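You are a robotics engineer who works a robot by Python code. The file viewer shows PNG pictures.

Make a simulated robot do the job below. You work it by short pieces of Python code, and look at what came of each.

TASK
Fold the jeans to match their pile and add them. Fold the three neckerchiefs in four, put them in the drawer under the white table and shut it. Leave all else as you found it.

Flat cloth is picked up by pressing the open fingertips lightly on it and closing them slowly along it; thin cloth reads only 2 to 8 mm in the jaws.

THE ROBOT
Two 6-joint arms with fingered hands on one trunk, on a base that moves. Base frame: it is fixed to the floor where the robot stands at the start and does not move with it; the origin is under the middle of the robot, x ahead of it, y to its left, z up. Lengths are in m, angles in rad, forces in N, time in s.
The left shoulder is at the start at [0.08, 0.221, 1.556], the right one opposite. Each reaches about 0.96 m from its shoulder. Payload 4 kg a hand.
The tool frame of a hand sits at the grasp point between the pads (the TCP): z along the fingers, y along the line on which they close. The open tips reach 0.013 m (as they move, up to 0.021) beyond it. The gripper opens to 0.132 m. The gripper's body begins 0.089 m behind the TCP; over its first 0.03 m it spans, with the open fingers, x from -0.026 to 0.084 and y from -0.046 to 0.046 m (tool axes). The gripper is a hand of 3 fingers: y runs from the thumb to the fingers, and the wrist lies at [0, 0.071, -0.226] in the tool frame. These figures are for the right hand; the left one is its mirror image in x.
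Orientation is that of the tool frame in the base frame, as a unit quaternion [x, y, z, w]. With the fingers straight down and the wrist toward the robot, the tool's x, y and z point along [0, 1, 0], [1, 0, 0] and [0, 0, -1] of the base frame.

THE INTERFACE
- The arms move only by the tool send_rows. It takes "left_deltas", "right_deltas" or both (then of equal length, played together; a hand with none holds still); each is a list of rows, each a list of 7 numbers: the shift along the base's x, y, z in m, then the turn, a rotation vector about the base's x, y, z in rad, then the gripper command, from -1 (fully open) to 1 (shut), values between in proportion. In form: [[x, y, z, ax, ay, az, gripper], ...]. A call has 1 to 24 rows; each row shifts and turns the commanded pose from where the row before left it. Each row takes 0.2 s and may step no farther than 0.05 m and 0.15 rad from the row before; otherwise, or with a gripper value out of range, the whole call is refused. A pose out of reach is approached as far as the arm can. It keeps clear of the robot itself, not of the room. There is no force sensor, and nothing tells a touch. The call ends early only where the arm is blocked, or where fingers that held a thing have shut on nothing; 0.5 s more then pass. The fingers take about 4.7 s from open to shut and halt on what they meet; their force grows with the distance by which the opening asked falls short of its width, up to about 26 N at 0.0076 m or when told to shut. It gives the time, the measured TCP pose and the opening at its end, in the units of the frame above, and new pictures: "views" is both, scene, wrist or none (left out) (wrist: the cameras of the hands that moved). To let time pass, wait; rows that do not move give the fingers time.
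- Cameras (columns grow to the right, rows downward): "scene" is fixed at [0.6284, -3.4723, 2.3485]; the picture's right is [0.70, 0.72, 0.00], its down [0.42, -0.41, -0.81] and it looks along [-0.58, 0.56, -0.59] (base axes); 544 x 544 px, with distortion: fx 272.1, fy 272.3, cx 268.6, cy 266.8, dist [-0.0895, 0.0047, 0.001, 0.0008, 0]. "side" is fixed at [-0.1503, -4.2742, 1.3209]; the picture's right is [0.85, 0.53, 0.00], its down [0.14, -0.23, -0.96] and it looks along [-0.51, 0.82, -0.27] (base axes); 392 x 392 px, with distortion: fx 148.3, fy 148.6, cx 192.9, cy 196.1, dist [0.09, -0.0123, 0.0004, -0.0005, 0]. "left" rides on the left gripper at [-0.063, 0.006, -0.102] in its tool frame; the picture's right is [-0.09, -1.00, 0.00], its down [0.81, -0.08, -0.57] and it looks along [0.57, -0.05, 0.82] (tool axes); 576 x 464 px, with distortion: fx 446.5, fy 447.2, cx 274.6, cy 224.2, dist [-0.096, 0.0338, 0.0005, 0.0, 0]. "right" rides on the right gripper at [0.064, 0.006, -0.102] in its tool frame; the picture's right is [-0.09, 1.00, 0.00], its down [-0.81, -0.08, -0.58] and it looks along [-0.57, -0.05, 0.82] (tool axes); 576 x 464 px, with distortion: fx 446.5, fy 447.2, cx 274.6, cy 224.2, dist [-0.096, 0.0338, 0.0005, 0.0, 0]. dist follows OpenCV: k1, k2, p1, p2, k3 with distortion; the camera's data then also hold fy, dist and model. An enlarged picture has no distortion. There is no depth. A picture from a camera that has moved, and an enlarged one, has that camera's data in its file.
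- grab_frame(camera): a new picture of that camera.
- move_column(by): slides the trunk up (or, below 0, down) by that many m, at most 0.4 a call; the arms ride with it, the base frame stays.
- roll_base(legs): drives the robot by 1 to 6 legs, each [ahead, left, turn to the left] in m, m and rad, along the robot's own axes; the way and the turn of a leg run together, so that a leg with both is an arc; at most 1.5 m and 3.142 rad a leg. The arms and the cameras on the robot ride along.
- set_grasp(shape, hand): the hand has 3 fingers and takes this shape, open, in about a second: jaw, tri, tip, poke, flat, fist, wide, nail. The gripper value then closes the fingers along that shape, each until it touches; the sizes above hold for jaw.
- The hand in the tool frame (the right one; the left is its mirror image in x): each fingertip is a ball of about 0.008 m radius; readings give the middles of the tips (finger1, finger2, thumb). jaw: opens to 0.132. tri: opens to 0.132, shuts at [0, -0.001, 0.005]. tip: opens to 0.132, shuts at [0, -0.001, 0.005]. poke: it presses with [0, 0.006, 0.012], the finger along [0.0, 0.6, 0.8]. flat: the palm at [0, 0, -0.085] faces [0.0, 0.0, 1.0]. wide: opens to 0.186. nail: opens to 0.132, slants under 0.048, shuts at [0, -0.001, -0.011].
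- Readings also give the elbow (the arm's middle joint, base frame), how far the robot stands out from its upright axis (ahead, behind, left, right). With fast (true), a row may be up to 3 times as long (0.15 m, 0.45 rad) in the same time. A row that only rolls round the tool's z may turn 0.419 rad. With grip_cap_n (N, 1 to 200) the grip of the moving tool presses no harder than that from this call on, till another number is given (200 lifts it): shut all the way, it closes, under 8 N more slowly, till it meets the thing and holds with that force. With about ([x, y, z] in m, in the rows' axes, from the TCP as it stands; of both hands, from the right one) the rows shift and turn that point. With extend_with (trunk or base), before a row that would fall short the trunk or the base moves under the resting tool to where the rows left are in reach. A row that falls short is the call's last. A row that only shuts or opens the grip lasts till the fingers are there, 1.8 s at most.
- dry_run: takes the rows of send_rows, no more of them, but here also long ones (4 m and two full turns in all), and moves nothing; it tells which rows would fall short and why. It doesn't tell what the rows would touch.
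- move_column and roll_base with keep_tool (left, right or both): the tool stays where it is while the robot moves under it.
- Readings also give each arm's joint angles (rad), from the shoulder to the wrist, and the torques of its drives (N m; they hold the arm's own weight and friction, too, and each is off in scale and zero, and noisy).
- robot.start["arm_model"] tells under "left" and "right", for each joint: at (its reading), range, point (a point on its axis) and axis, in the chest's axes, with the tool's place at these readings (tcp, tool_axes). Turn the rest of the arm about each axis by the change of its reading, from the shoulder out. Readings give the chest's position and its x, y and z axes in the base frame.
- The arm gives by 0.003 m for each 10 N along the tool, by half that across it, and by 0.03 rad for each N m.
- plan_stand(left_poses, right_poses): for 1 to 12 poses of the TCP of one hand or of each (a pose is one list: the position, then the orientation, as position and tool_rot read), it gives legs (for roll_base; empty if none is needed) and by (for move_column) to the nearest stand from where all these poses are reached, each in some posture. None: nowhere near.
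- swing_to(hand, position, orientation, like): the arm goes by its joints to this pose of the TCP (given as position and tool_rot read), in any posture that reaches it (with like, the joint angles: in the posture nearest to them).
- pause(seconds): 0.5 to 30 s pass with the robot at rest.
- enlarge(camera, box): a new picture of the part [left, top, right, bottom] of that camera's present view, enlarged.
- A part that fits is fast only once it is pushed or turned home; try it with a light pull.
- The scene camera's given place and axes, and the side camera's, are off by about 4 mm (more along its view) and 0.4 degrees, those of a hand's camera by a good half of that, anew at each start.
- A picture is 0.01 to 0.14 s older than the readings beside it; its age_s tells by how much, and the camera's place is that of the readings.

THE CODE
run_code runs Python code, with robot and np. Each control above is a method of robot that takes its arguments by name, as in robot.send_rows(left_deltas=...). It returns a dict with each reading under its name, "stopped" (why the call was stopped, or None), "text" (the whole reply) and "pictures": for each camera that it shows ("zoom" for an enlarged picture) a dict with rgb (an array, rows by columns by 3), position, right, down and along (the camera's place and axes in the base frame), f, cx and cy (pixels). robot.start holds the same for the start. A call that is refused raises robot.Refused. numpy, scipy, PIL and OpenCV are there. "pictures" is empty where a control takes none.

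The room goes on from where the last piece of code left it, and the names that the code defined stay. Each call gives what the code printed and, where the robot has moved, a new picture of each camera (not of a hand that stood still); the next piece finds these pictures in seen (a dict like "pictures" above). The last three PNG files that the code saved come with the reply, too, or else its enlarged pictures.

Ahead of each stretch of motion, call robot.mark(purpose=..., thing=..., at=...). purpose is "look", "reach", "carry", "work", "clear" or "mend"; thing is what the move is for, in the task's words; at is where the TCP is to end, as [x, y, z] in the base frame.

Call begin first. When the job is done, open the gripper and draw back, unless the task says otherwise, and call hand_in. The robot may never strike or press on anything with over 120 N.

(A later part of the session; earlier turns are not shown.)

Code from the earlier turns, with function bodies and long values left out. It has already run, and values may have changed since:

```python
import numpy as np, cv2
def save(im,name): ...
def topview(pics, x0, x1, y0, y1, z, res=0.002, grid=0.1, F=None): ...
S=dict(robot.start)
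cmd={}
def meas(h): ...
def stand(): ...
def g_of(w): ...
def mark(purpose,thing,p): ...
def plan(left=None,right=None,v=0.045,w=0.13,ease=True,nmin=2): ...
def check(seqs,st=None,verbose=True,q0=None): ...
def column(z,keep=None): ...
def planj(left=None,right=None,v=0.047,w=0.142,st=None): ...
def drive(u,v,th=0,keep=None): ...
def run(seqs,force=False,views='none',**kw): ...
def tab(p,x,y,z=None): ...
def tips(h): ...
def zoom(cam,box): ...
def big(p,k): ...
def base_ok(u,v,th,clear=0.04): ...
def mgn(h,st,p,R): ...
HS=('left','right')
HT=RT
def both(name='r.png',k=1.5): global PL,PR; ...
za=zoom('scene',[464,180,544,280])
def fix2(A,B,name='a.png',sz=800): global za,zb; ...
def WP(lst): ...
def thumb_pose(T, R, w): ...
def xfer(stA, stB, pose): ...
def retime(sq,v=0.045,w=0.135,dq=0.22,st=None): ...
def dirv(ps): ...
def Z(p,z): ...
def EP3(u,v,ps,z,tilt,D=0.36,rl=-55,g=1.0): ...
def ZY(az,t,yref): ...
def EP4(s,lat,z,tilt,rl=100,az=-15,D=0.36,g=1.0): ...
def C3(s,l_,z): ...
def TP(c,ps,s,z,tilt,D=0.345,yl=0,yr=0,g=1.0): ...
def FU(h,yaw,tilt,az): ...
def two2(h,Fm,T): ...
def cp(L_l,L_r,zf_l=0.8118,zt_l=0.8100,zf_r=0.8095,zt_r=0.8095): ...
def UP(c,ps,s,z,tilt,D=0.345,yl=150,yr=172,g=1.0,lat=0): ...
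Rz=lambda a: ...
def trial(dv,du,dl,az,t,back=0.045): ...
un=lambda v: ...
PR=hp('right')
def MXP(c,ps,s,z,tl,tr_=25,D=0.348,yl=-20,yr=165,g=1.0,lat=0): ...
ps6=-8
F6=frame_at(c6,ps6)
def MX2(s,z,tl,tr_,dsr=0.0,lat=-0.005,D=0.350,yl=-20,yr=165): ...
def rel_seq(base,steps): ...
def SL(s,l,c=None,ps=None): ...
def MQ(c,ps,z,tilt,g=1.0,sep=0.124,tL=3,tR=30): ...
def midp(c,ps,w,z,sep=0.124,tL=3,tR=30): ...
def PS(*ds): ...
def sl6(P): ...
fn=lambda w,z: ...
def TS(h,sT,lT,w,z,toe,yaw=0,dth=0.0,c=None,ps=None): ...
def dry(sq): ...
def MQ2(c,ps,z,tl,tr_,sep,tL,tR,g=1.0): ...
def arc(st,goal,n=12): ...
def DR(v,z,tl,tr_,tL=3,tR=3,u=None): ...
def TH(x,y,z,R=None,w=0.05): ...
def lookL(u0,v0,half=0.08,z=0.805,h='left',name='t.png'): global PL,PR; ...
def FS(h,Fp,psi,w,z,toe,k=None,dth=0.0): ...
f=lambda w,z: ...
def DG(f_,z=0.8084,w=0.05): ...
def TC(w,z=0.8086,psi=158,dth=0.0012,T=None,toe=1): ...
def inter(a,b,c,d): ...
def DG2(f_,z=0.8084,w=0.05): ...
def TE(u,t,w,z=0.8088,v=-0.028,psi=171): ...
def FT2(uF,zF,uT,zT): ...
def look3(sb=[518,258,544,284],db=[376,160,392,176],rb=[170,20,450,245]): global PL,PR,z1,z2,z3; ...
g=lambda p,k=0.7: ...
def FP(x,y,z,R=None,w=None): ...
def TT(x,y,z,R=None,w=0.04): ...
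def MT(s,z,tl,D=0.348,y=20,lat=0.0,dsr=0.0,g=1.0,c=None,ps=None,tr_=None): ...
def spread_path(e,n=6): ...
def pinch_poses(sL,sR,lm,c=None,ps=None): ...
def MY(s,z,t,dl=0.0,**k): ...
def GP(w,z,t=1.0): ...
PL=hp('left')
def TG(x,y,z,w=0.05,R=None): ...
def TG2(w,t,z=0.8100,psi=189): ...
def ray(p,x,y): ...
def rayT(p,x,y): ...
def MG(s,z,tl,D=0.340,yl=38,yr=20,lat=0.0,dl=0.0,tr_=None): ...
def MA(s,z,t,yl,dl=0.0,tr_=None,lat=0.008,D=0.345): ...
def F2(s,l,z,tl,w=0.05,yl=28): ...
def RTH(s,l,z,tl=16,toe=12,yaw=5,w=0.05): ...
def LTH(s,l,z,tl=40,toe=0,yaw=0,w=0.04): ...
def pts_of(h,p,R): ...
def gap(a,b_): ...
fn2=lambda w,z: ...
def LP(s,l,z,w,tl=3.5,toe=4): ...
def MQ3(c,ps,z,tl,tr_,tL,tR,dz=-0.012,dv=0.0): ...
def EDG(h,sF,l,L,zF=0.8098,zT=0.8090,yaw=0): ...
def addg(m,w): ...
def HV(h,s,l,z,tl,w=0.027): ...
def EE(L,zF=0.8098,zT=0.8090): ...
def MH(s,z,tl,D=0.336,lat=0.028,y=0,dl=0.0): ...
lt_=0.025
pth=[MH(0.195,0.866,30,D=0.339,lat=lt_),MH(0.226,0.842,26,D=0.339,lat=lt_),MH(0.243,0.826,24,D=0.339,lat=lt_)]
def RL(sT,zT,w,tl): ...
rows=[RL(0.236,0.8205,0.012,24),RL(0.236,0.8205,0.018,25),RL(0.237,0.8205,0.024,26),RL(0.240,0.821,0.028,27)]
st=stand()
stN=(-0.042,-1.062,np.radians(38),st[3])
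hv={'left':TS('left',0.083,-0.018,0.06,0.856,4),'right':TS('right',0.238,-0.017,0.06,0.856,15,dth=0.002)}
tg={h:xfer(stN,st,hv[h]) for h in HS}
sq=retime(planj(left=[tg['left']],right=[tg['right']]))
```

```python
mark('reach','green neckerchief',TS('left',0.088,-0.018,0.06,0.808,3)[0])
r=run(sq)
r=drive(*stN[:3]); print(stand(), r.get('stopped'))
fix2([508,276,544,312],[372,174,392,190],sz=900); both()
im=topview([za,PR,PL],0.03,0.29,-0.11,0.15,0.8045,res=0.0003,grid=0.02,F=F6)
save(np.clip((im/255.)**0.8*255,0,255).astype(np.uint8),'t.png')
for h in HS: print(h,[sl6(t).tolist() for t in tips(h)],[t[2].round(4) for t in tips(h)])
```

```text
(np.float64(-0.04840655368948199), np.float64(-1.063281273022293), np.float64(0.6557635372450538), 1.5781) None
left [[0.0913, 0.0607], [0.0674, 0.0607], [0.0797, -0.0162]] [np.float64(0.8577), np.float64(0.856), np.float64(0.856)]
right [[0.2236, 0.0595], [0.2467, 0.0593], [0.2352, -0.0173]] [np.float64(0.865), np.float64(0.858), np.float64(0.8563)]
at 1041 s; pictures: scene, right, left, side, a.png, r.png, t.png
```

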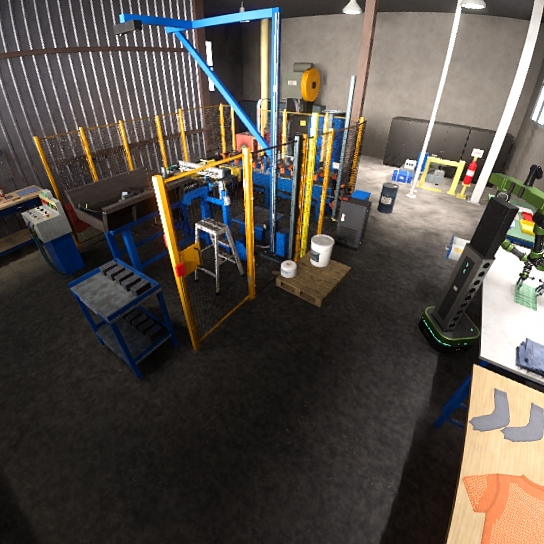

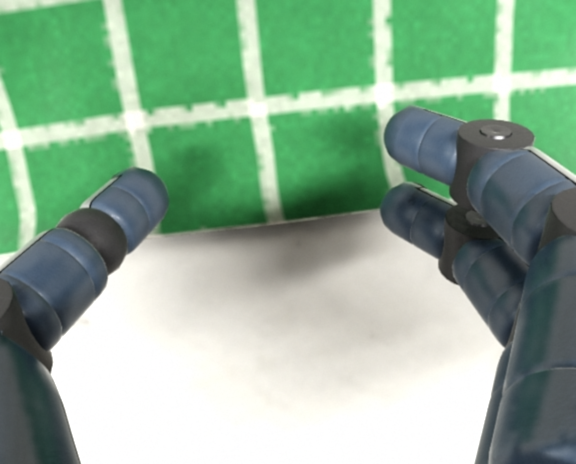

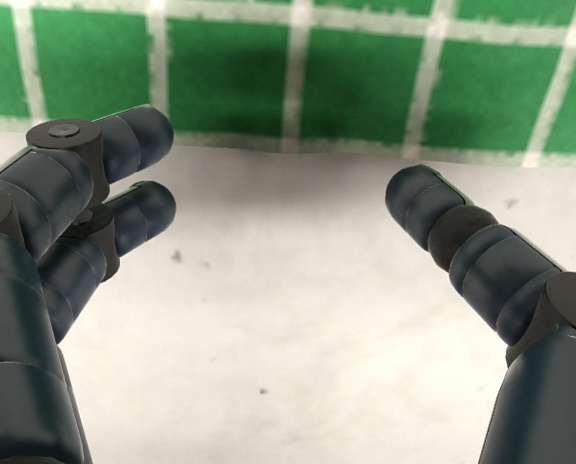

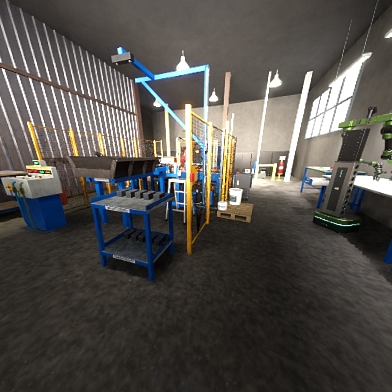

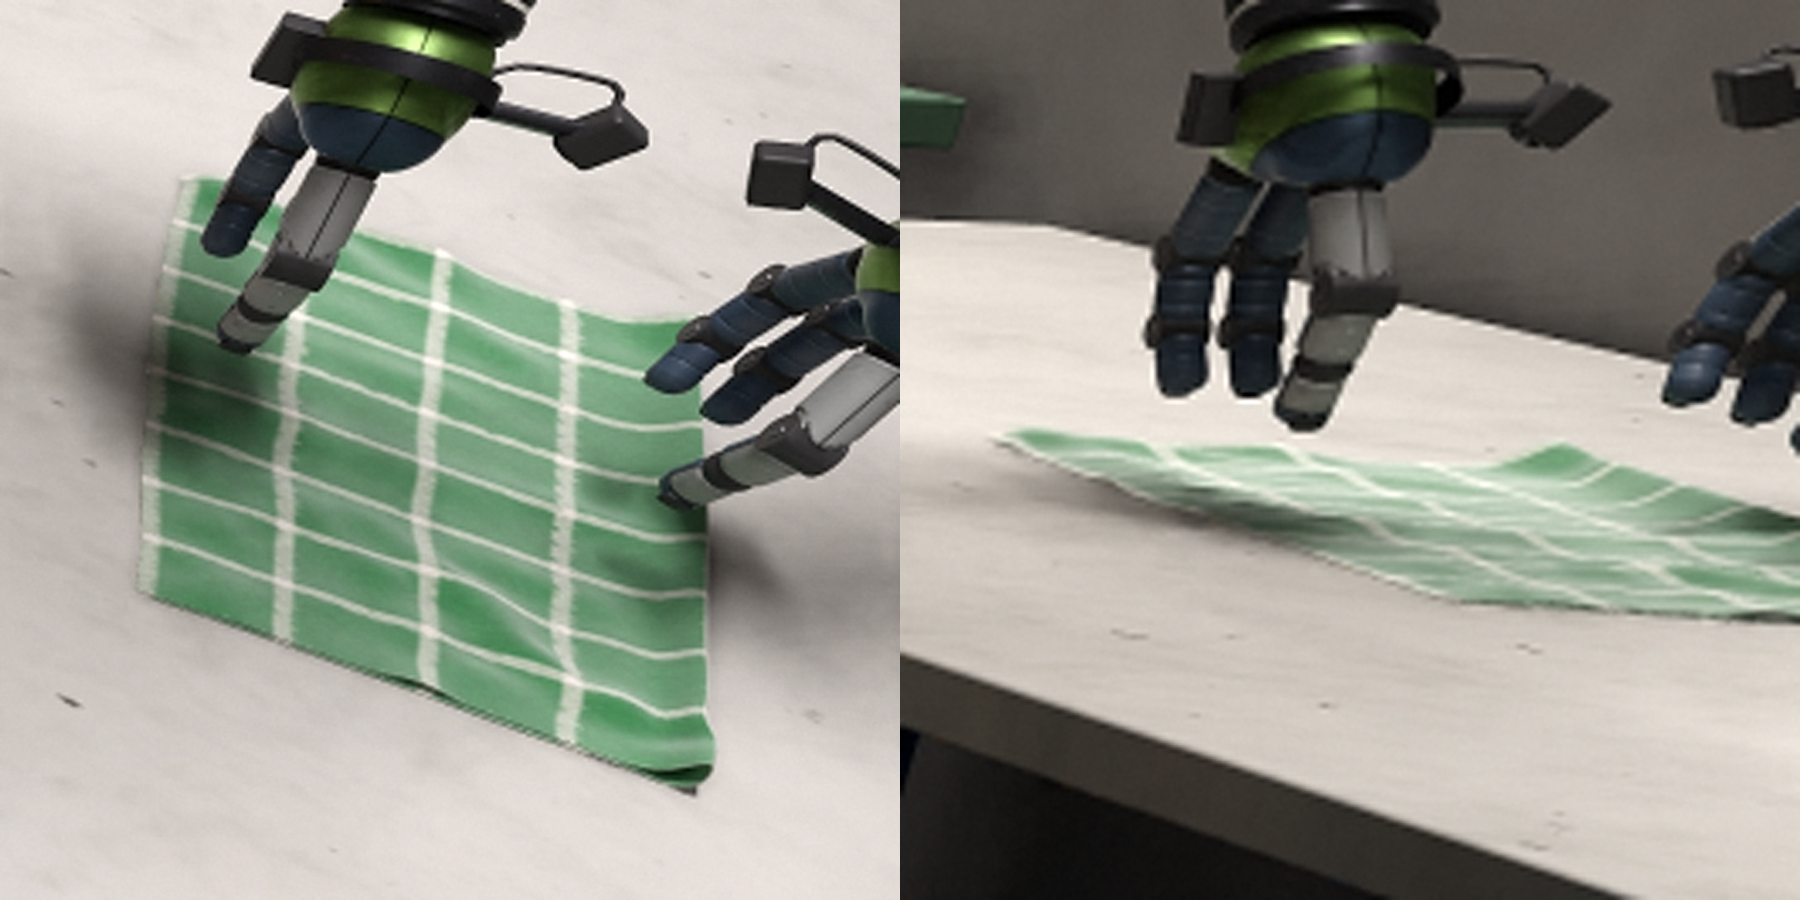

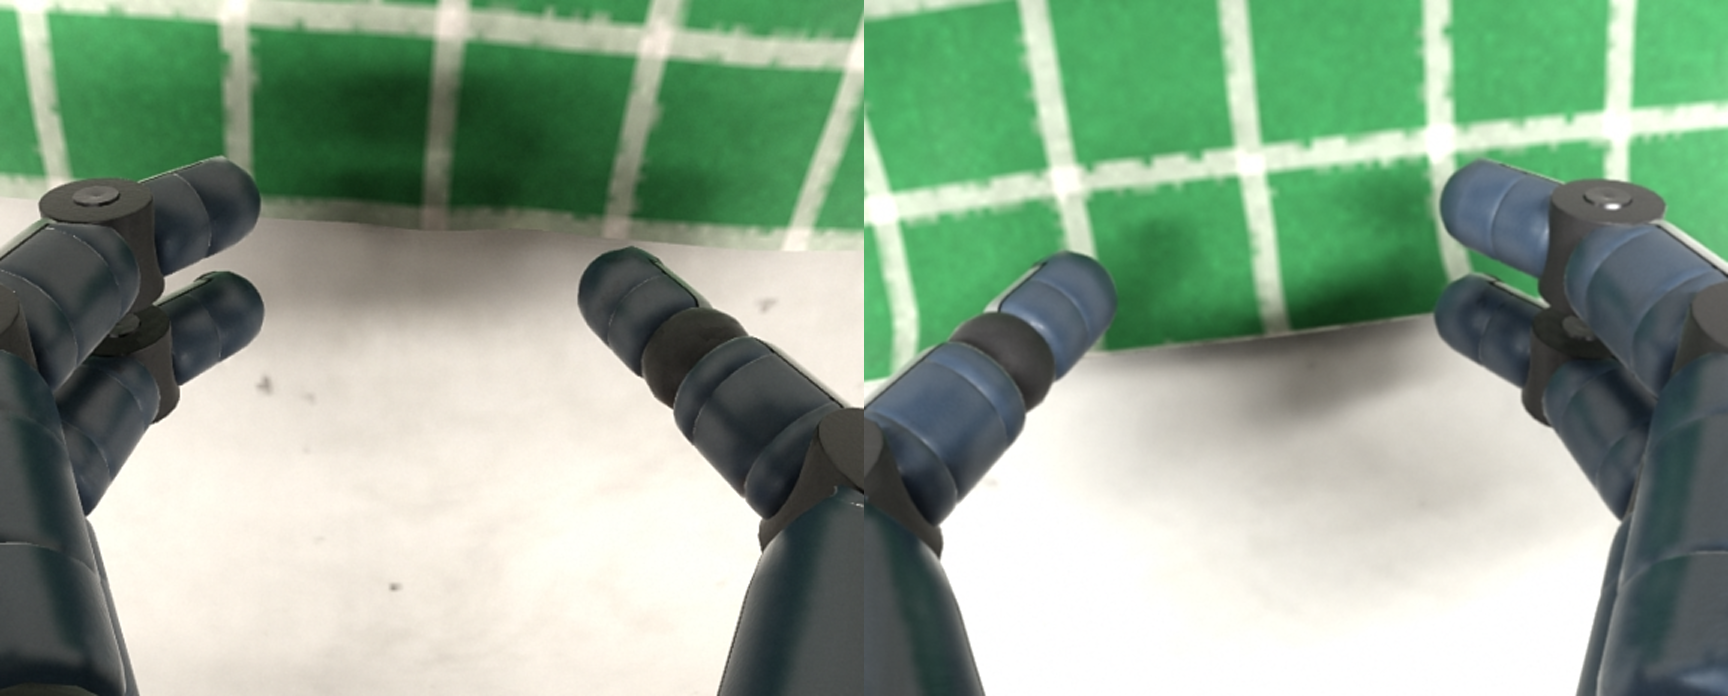

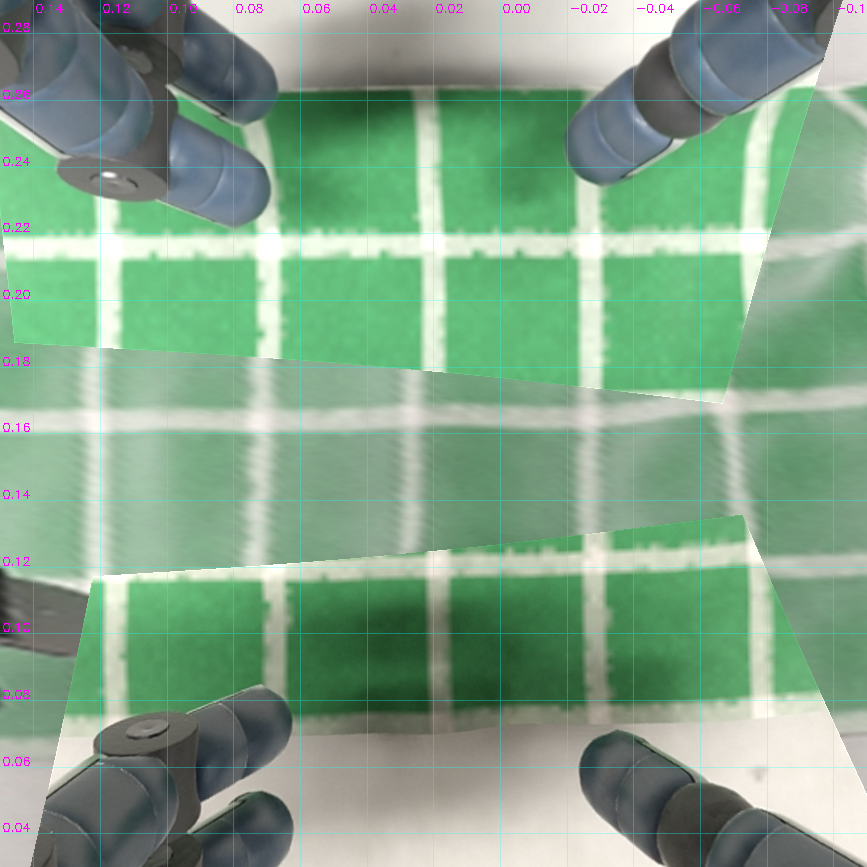

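```python
fn2=lambda w,z: {'left':TS('left',0.0935,-0.0165,w,z,3.5),'right':TS('right',0.2405,-0.0150,w,z,14,dth=0.0005)}
print(gap(*[fn2(0.06,0.808)[h] for h in HS]),gap(*[fn2(0.02,0.808)[h] for h in HS]))
sq=plan(**WP([fn2(0.06,0.820),fn2(0.06,0.8080)]),v=[0.016,0.006])
rows=[fn2(w,0.8080) for w in (0.06,0.056,0.052,0.048,0.044,0.040,0.036)]
sq={h:sq[h]+WP(rows)[h] for h in HS}; check(sq)
r=run(sq,grip_cap_n=20)
for h in HS: print(h,S[h+'_grip_width'],[sl6(t).tolist() for t in tips(h)],[t[2].round(4) for t in tips(h)],(meas(h)[0]-cmd[h][0]).round(4))
both()
z2=zoom('side',[381,182,388,187]); z2=big(z2,900/z2['rgb'].shape[1]); z3=zoom('scene',[513,286,521,294]); z3=big(z3,900/z3['rgb'].shape[1]); save(np.hstack([g(z2,0.6)[:900],g(z3,0.6)[:900]]),'z3.png')
```

```text
0.01 0.011
check left rows 13 margin 0.27 at row 7 joint 2 wrist 1.07 elbow z 1.23 dq 0.13 q_end [-0.86  0.41  0.62  0.77 -1.07  1.21]
check right rows 13 margin 0.20 at row 5 joint 2 wrist 1.58 elbow z 1.23 dq 0.12 q_end [ 0.14  0.37  0.67 -0.36 -1.6  -0.93]
left 0.0352 [[0.106, 0.0366], [0.0825, 0.0367], [0.094, -0.0167]] [np.float64(0.8124), np.float64(0.8097), np.float64(0.8116)] [0.0007 0.0001 0.003 ]
right 0.0355 [[0.2292, 0.0389], [0.2517, 0.0395], [0.2412, -0.0122]] [np.float64(0.8167), np.float64(0.8107), np.float64(0.8117)] [0.0005 0.0015 0.0029]
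at 1045 s; pictures: scene, right, left, side, r.png, z3.png
```

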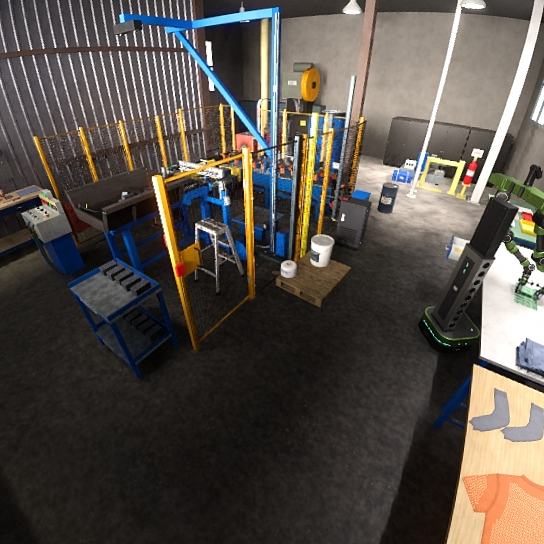

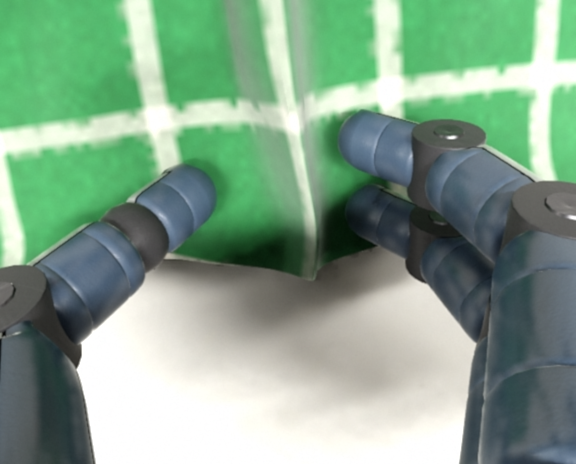

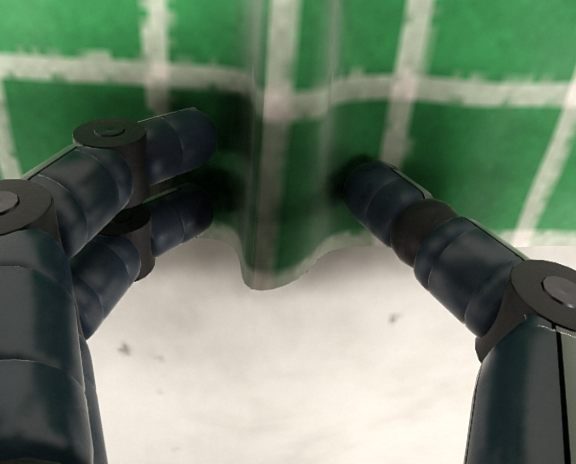

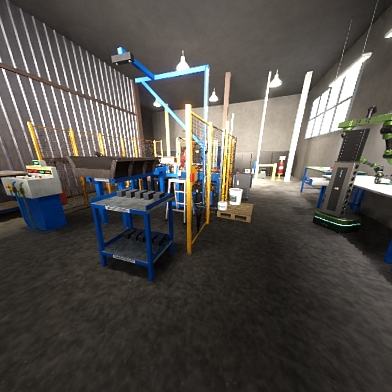

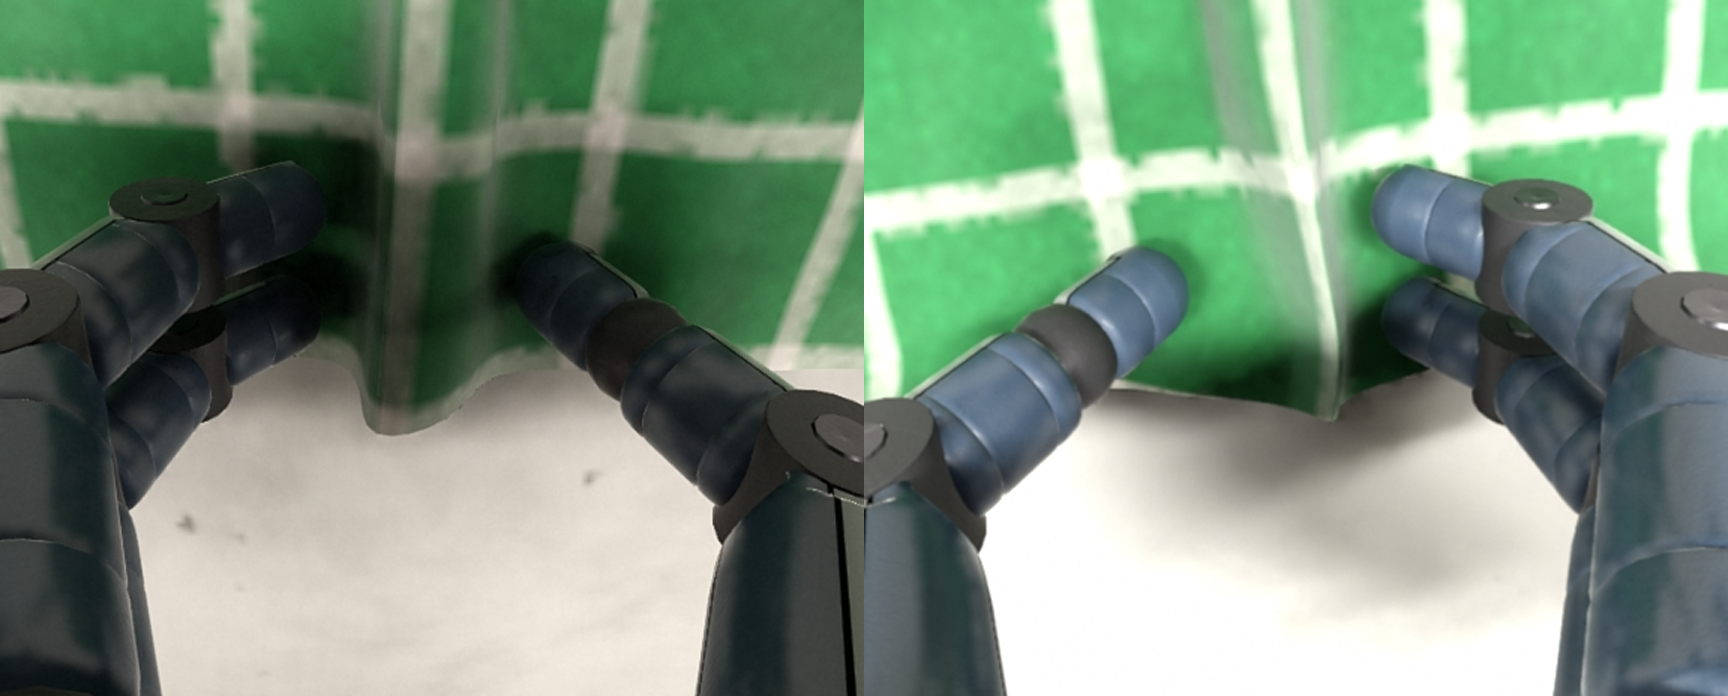

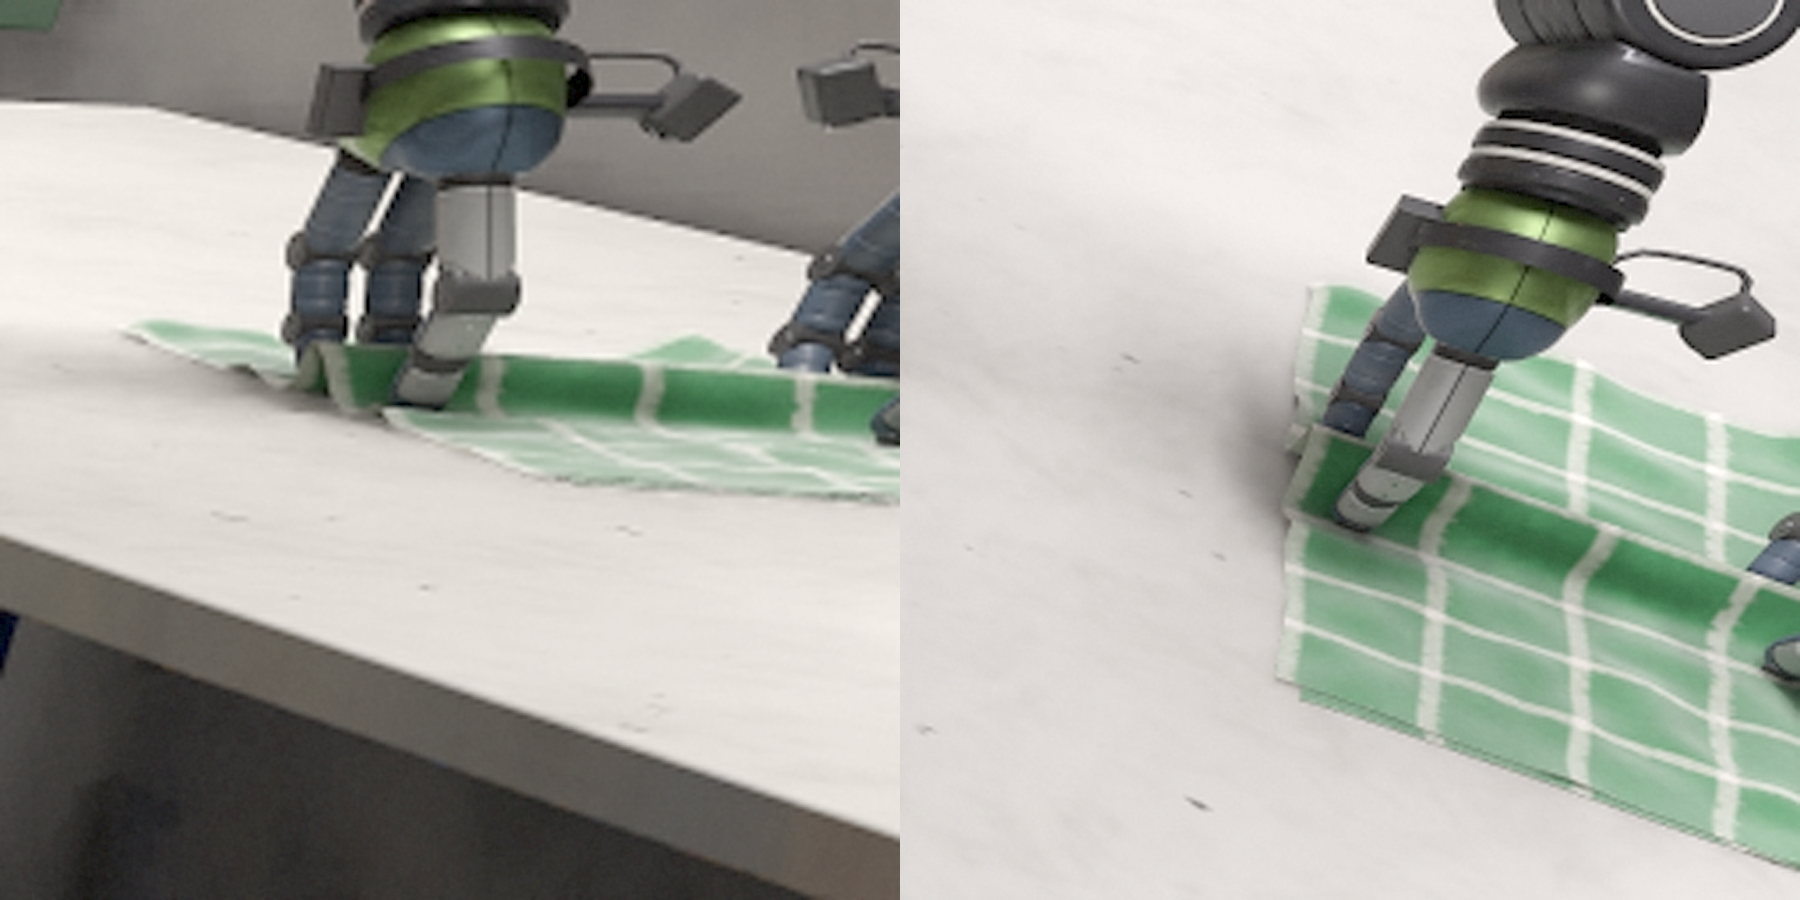

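```python
rows=[fn2(w,0.8080) for w in (0.032,0.028,0.024,0.020)]
b={h:(rows[-1][h][0].copy(),rows[-1][h][1],1.0) for h in HS}
r=run(WP(rows+[b,b]),grip_cap_n=20)
for h in HS: print(h,S[h+'_grip_width'],[sl6(t).tolist() for t in tips(h)],[t[2].round(4) for t in tips(h)],(meas(h)[0]-cmd[h][0]).round(4))
z1=zoom('left',[190,130,390,300]); z1=big(z1,800/z1['rgb'].shape[0]); z2=zoom('right',[180,130,380,300]); z2=big(z2,800/z2['rgb'].shape[0])
save(np.hstack([g(z1,0.55)[:800],g(z2,0.8)[:800]]),'z1.png')
z2=zoom('side',[381,182,388,187]); z2=big(z2,900/z2['rgb'].shape[1]); z3=zoom('scene',[513,286,521,294]); z3=big(z3,900/z3['rgb'].shape[1]); save(np.hstack([g(z2,0.6)[:900],g(z3,0.6)[:900]]),'z3.png')
```

```text
left 0.0098 [[0.1052, 0.0106], [0.0804, 0.0097], [0.0929, -0.0066]] [np.float64(0.8114), np.float64(0.8102), np.float64(0.8124)] [-0.0004 -0.0001  0.0007]
right 0.0092 [[0.2282, 0.0113], [0.2518, 0.0121], [0.2407, -0.0034]] [np.float64(0.8151), np.float64(0.8097), np.float64(0.8135)] [-0.0006  0.0005  0.001 ]
at 1047 s; pictures: scene, right, left, side, z1.png, z3.png
```

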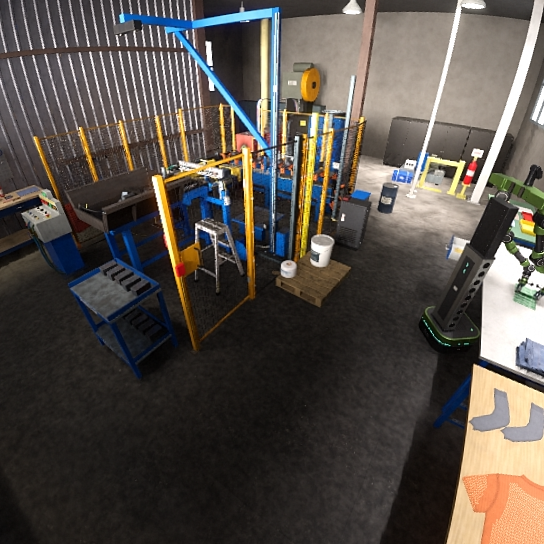

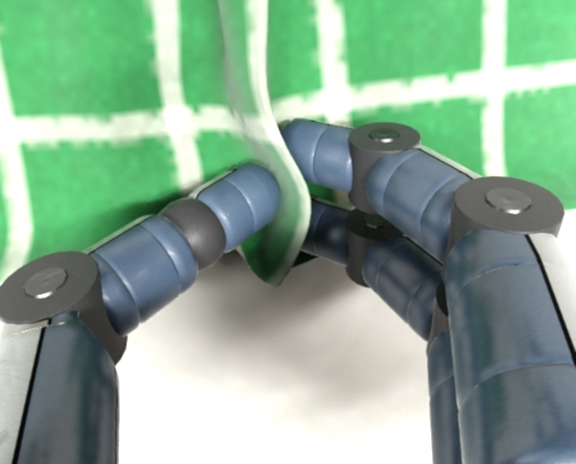

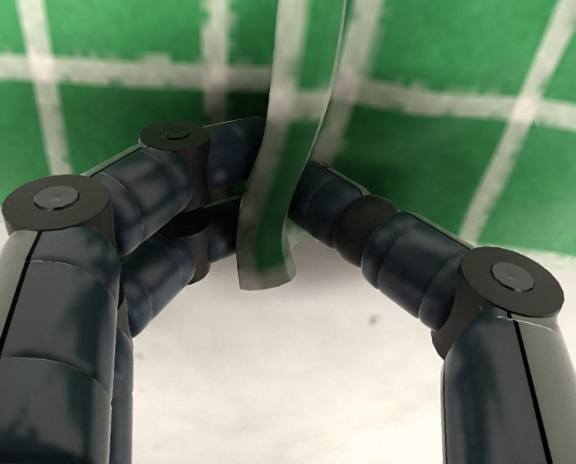

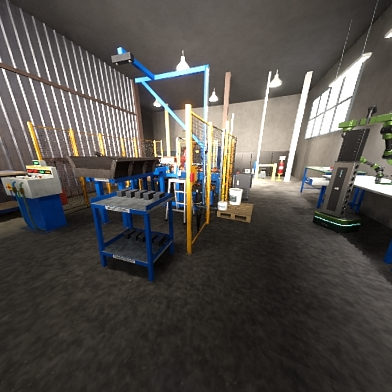

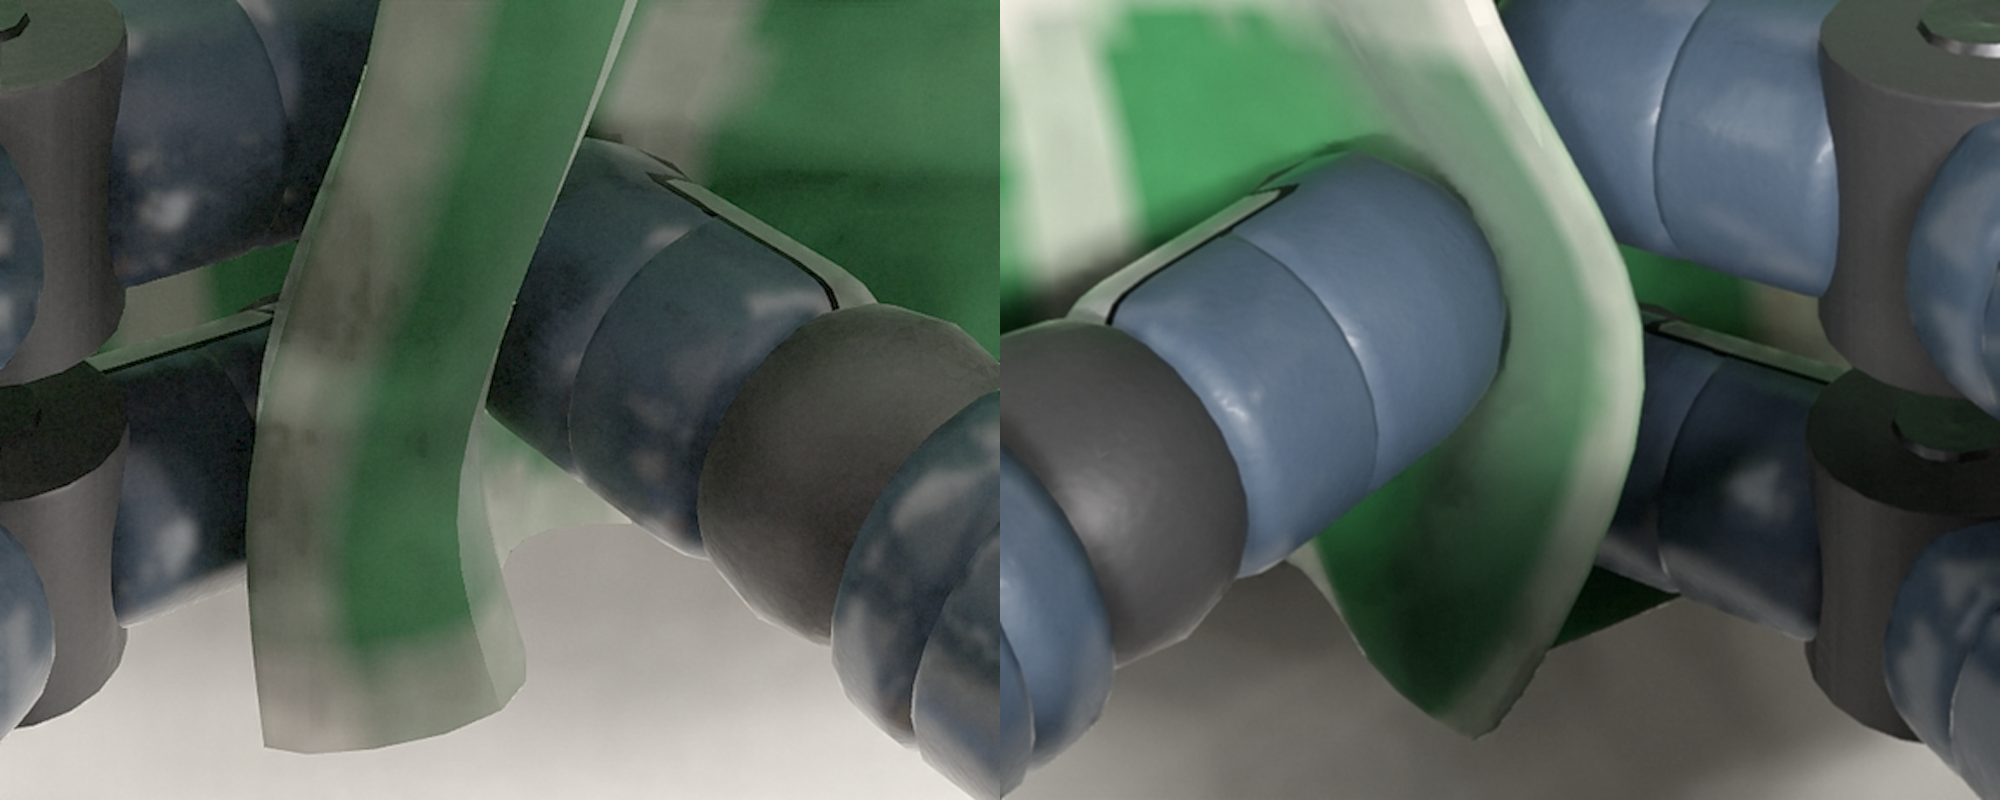

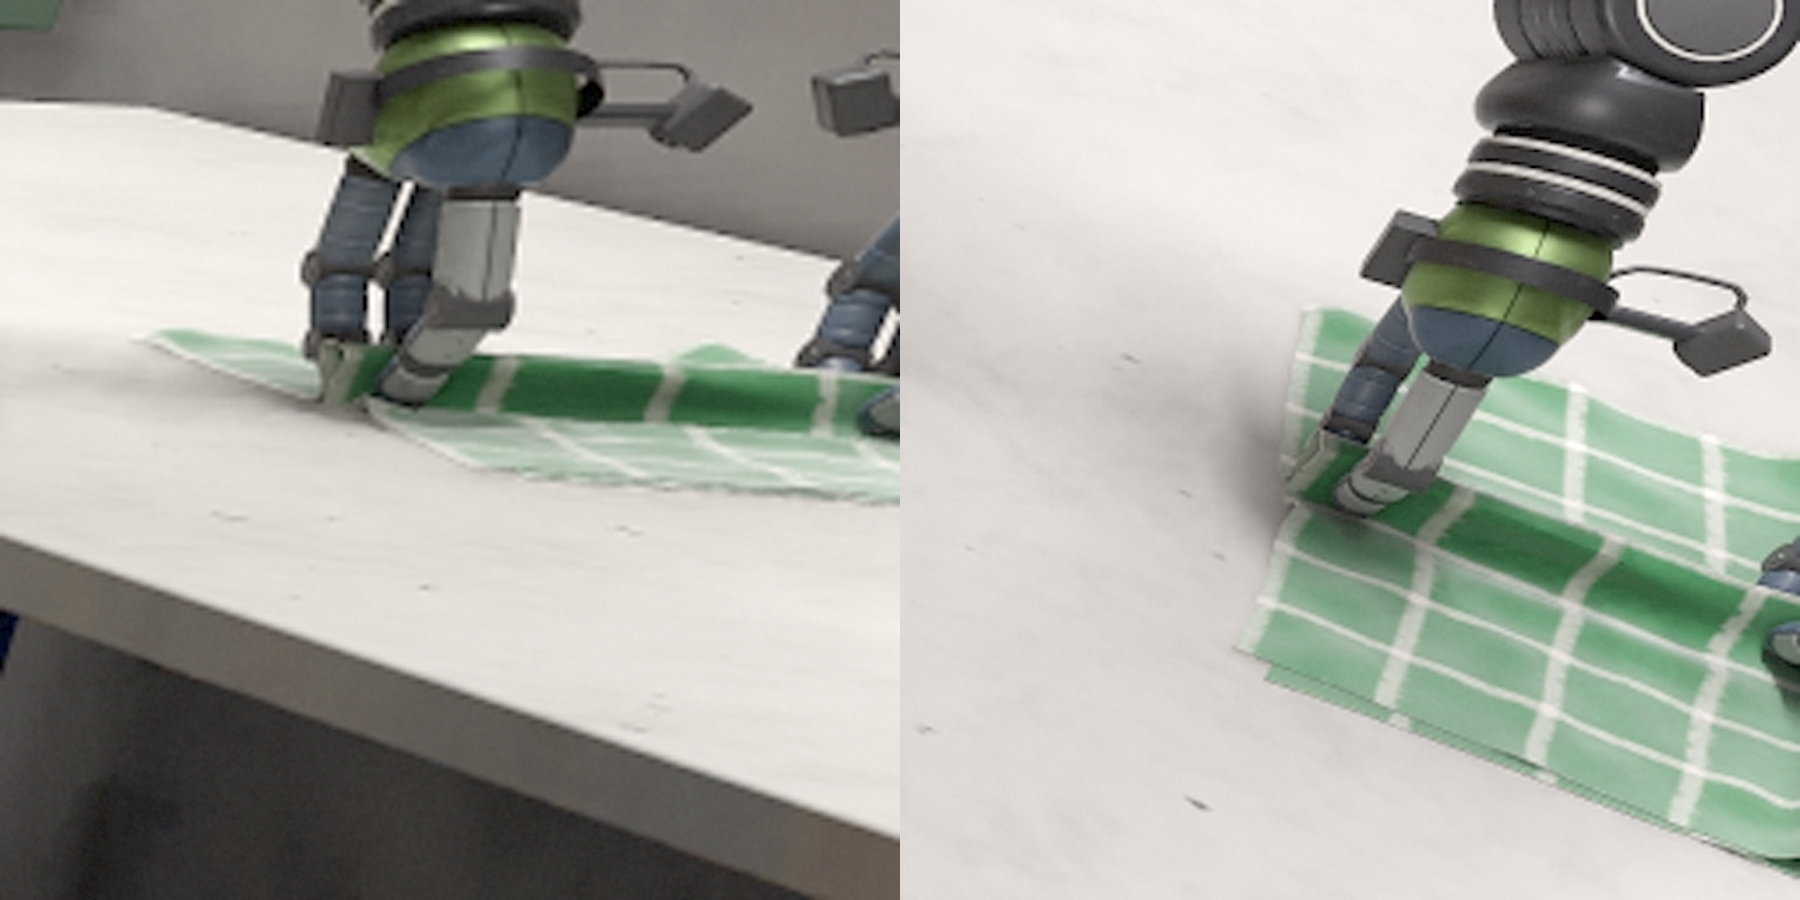

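```python
cm=(b['left'][0]+b['right'][0])/2; sep=np.linalg.norm((b['left'][0]-b['right'][0])[:2]); print(cm,sep)
sq=plan(**WP([MQ(cm,ps6,0.845,8,sep=sep,tL=5,tR=13.5)]),v=0.010)
check(sq); print([gap(a,b_) for a,b_ in zip(sq['left'],sq['right'])])
mark('work','green neckerchief: lift it by its midline for the second fold',Z(cm,1.018))
r=run(sq,grip_cap_n=20)
for h in HS: print(h,S[h+'_grip_width'])
both()
z2=zoom('side',[381,182,388,187]); z2=big(z2,900/z2['rgb'].shape[1]); z3=zoom('scene',[513,286,521,294]); z3=big(z3,900/z3['rgb'].shape[1]); save(np.hstack([g(z2,0.55)[:900],g(z3,0.55)[:900]]),'z3.png')
```

```text
[ 0.40606001 -1.01196541  0.81345479] 0.14821606766531906
check left rows 5 margin 0.32 at row 0 joint 2 wrist 1.07 elbow z 1.23 dq 0.08 q_end [-0.93  0.3   0.92  0.61 -1.14  1.43]
check right rows 5 margin 0.29 at row 4 joint 4 wrist 1.62 elbow z 1.22 dq 0.06 q_end [ 0.18  0.24  0.99 -0.34 -1.72 -1.02]
[0.011, 0.011, 0.011, 0.011, 0.011]
left 0.0097
right 0.006
at 1049 s; pictures: scene, right, left, side, r.png, z3.png
```

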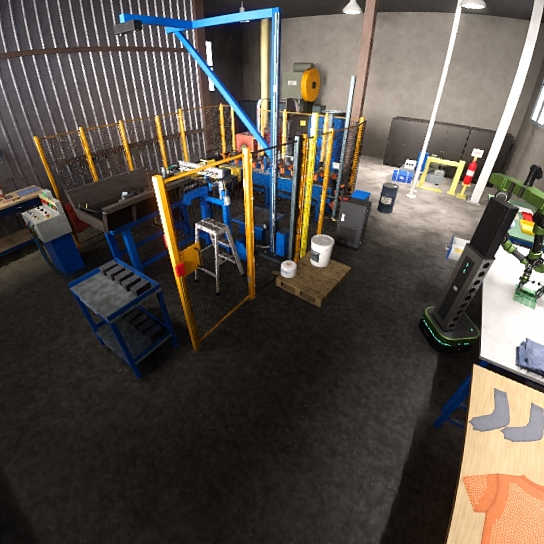

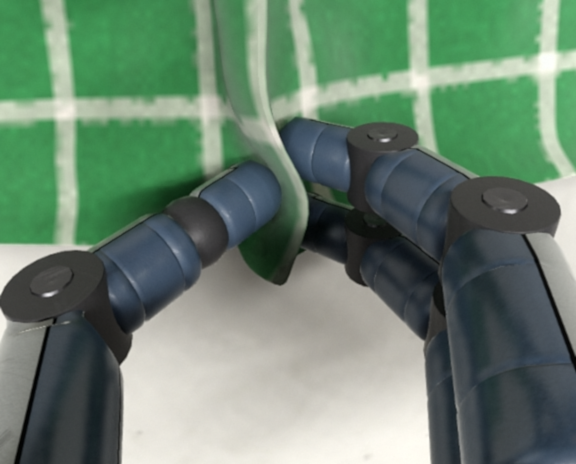

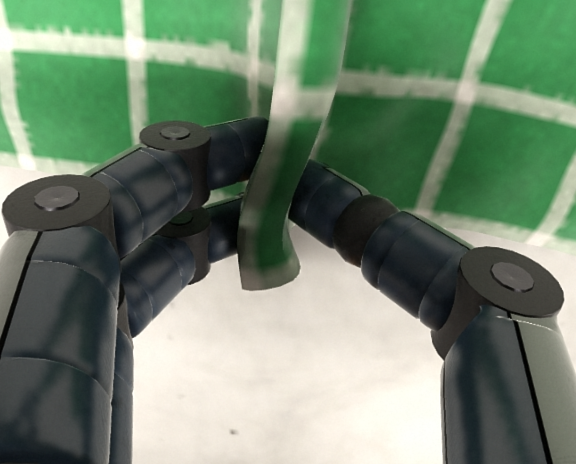

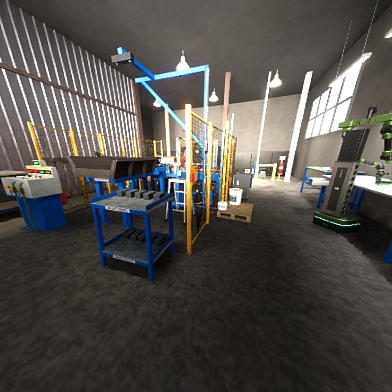

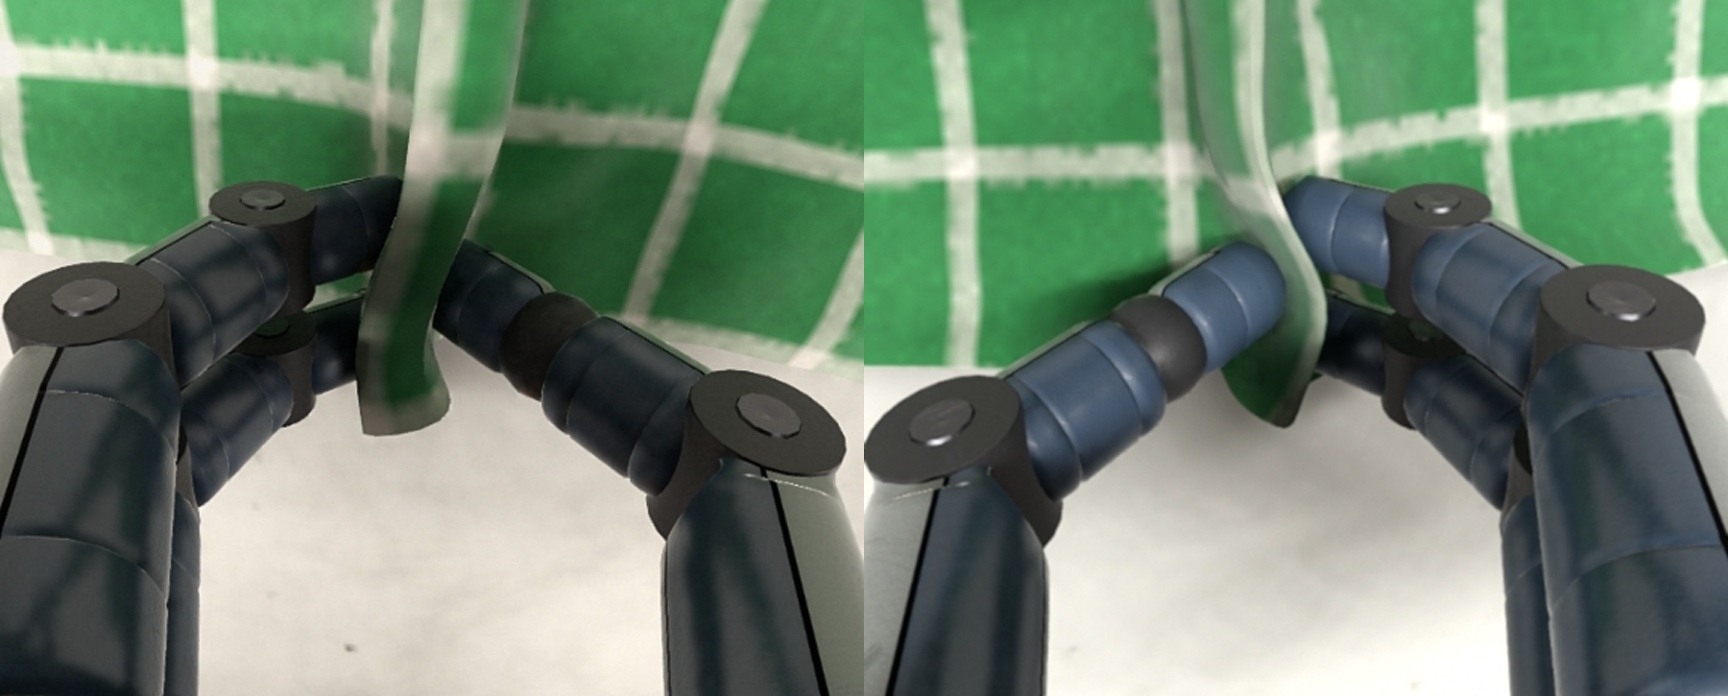

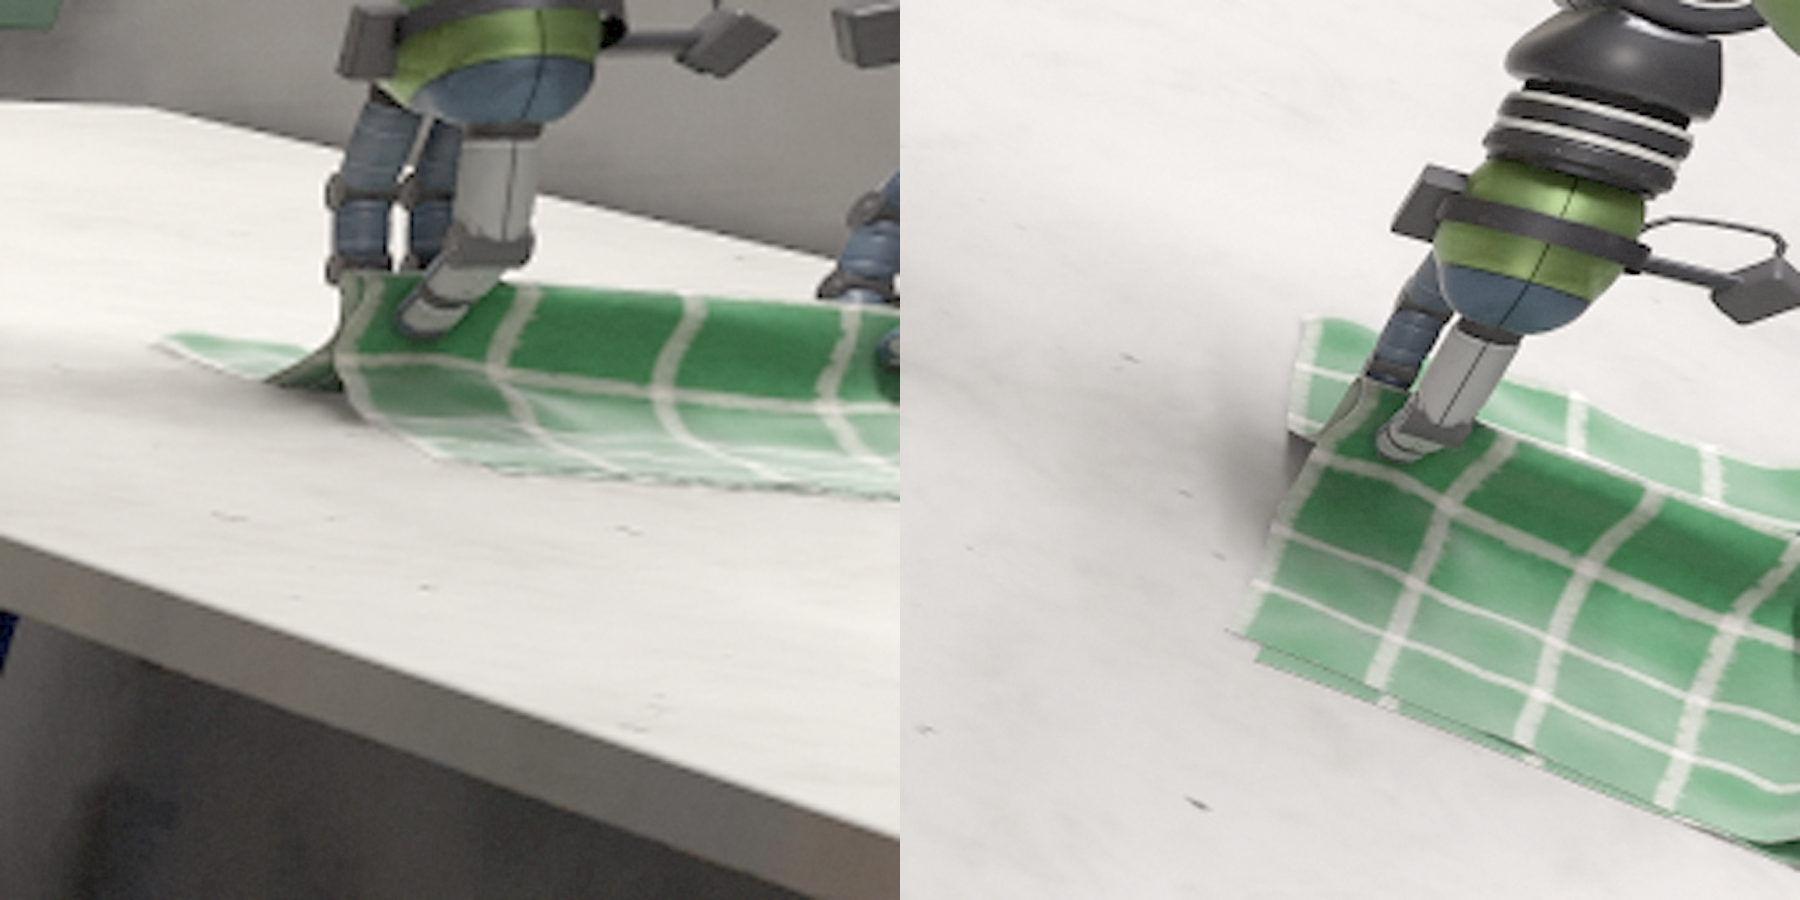

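```python
sq=plan(**WP([MQ2(cm,ps6,0.878,13,21,sep,6,12),MQ2(cm,ps6,0.94,20,38,sep,7,11),MQ2(cm,ps6,1.018,32,52,sep,6,9)]),v=0.018,w=0.1)
check(sq); print([gap(a,b_) for a,b_ in zip(sq['left'],sq['right'])])
r=run(sq,grip_cap_n=20)
for h in HS: print(h,S[h+'_grip_width'])
fix2([504,266,544,306],[368,166,392,190],sz=900); both()
```

```text
check left rows 12 margin 0.39 at row 11 joint 4 wrist 1.15 elbow z 1.22 dq 0.08 q_end [-1.14  0.25  1.49  0.11 -1.62  1.86]
check right rows 12 margin 0.23 at row 11 joint 4 wrist 1.70 elbow z 1.20 dq 0.13 q_end [ 0.57 -0.09  1.8   0.23 -1.78 -1.42]
[0.011, 0.011, 0.012, 0.014, 0.016, 0.018, 0.02, 0.019, 0.019, 0.018, 0.018, 0.017]
left 0.0094
right 0.005
at 1053 s; pictures: scene, right, left, side, a.png, r.png
```

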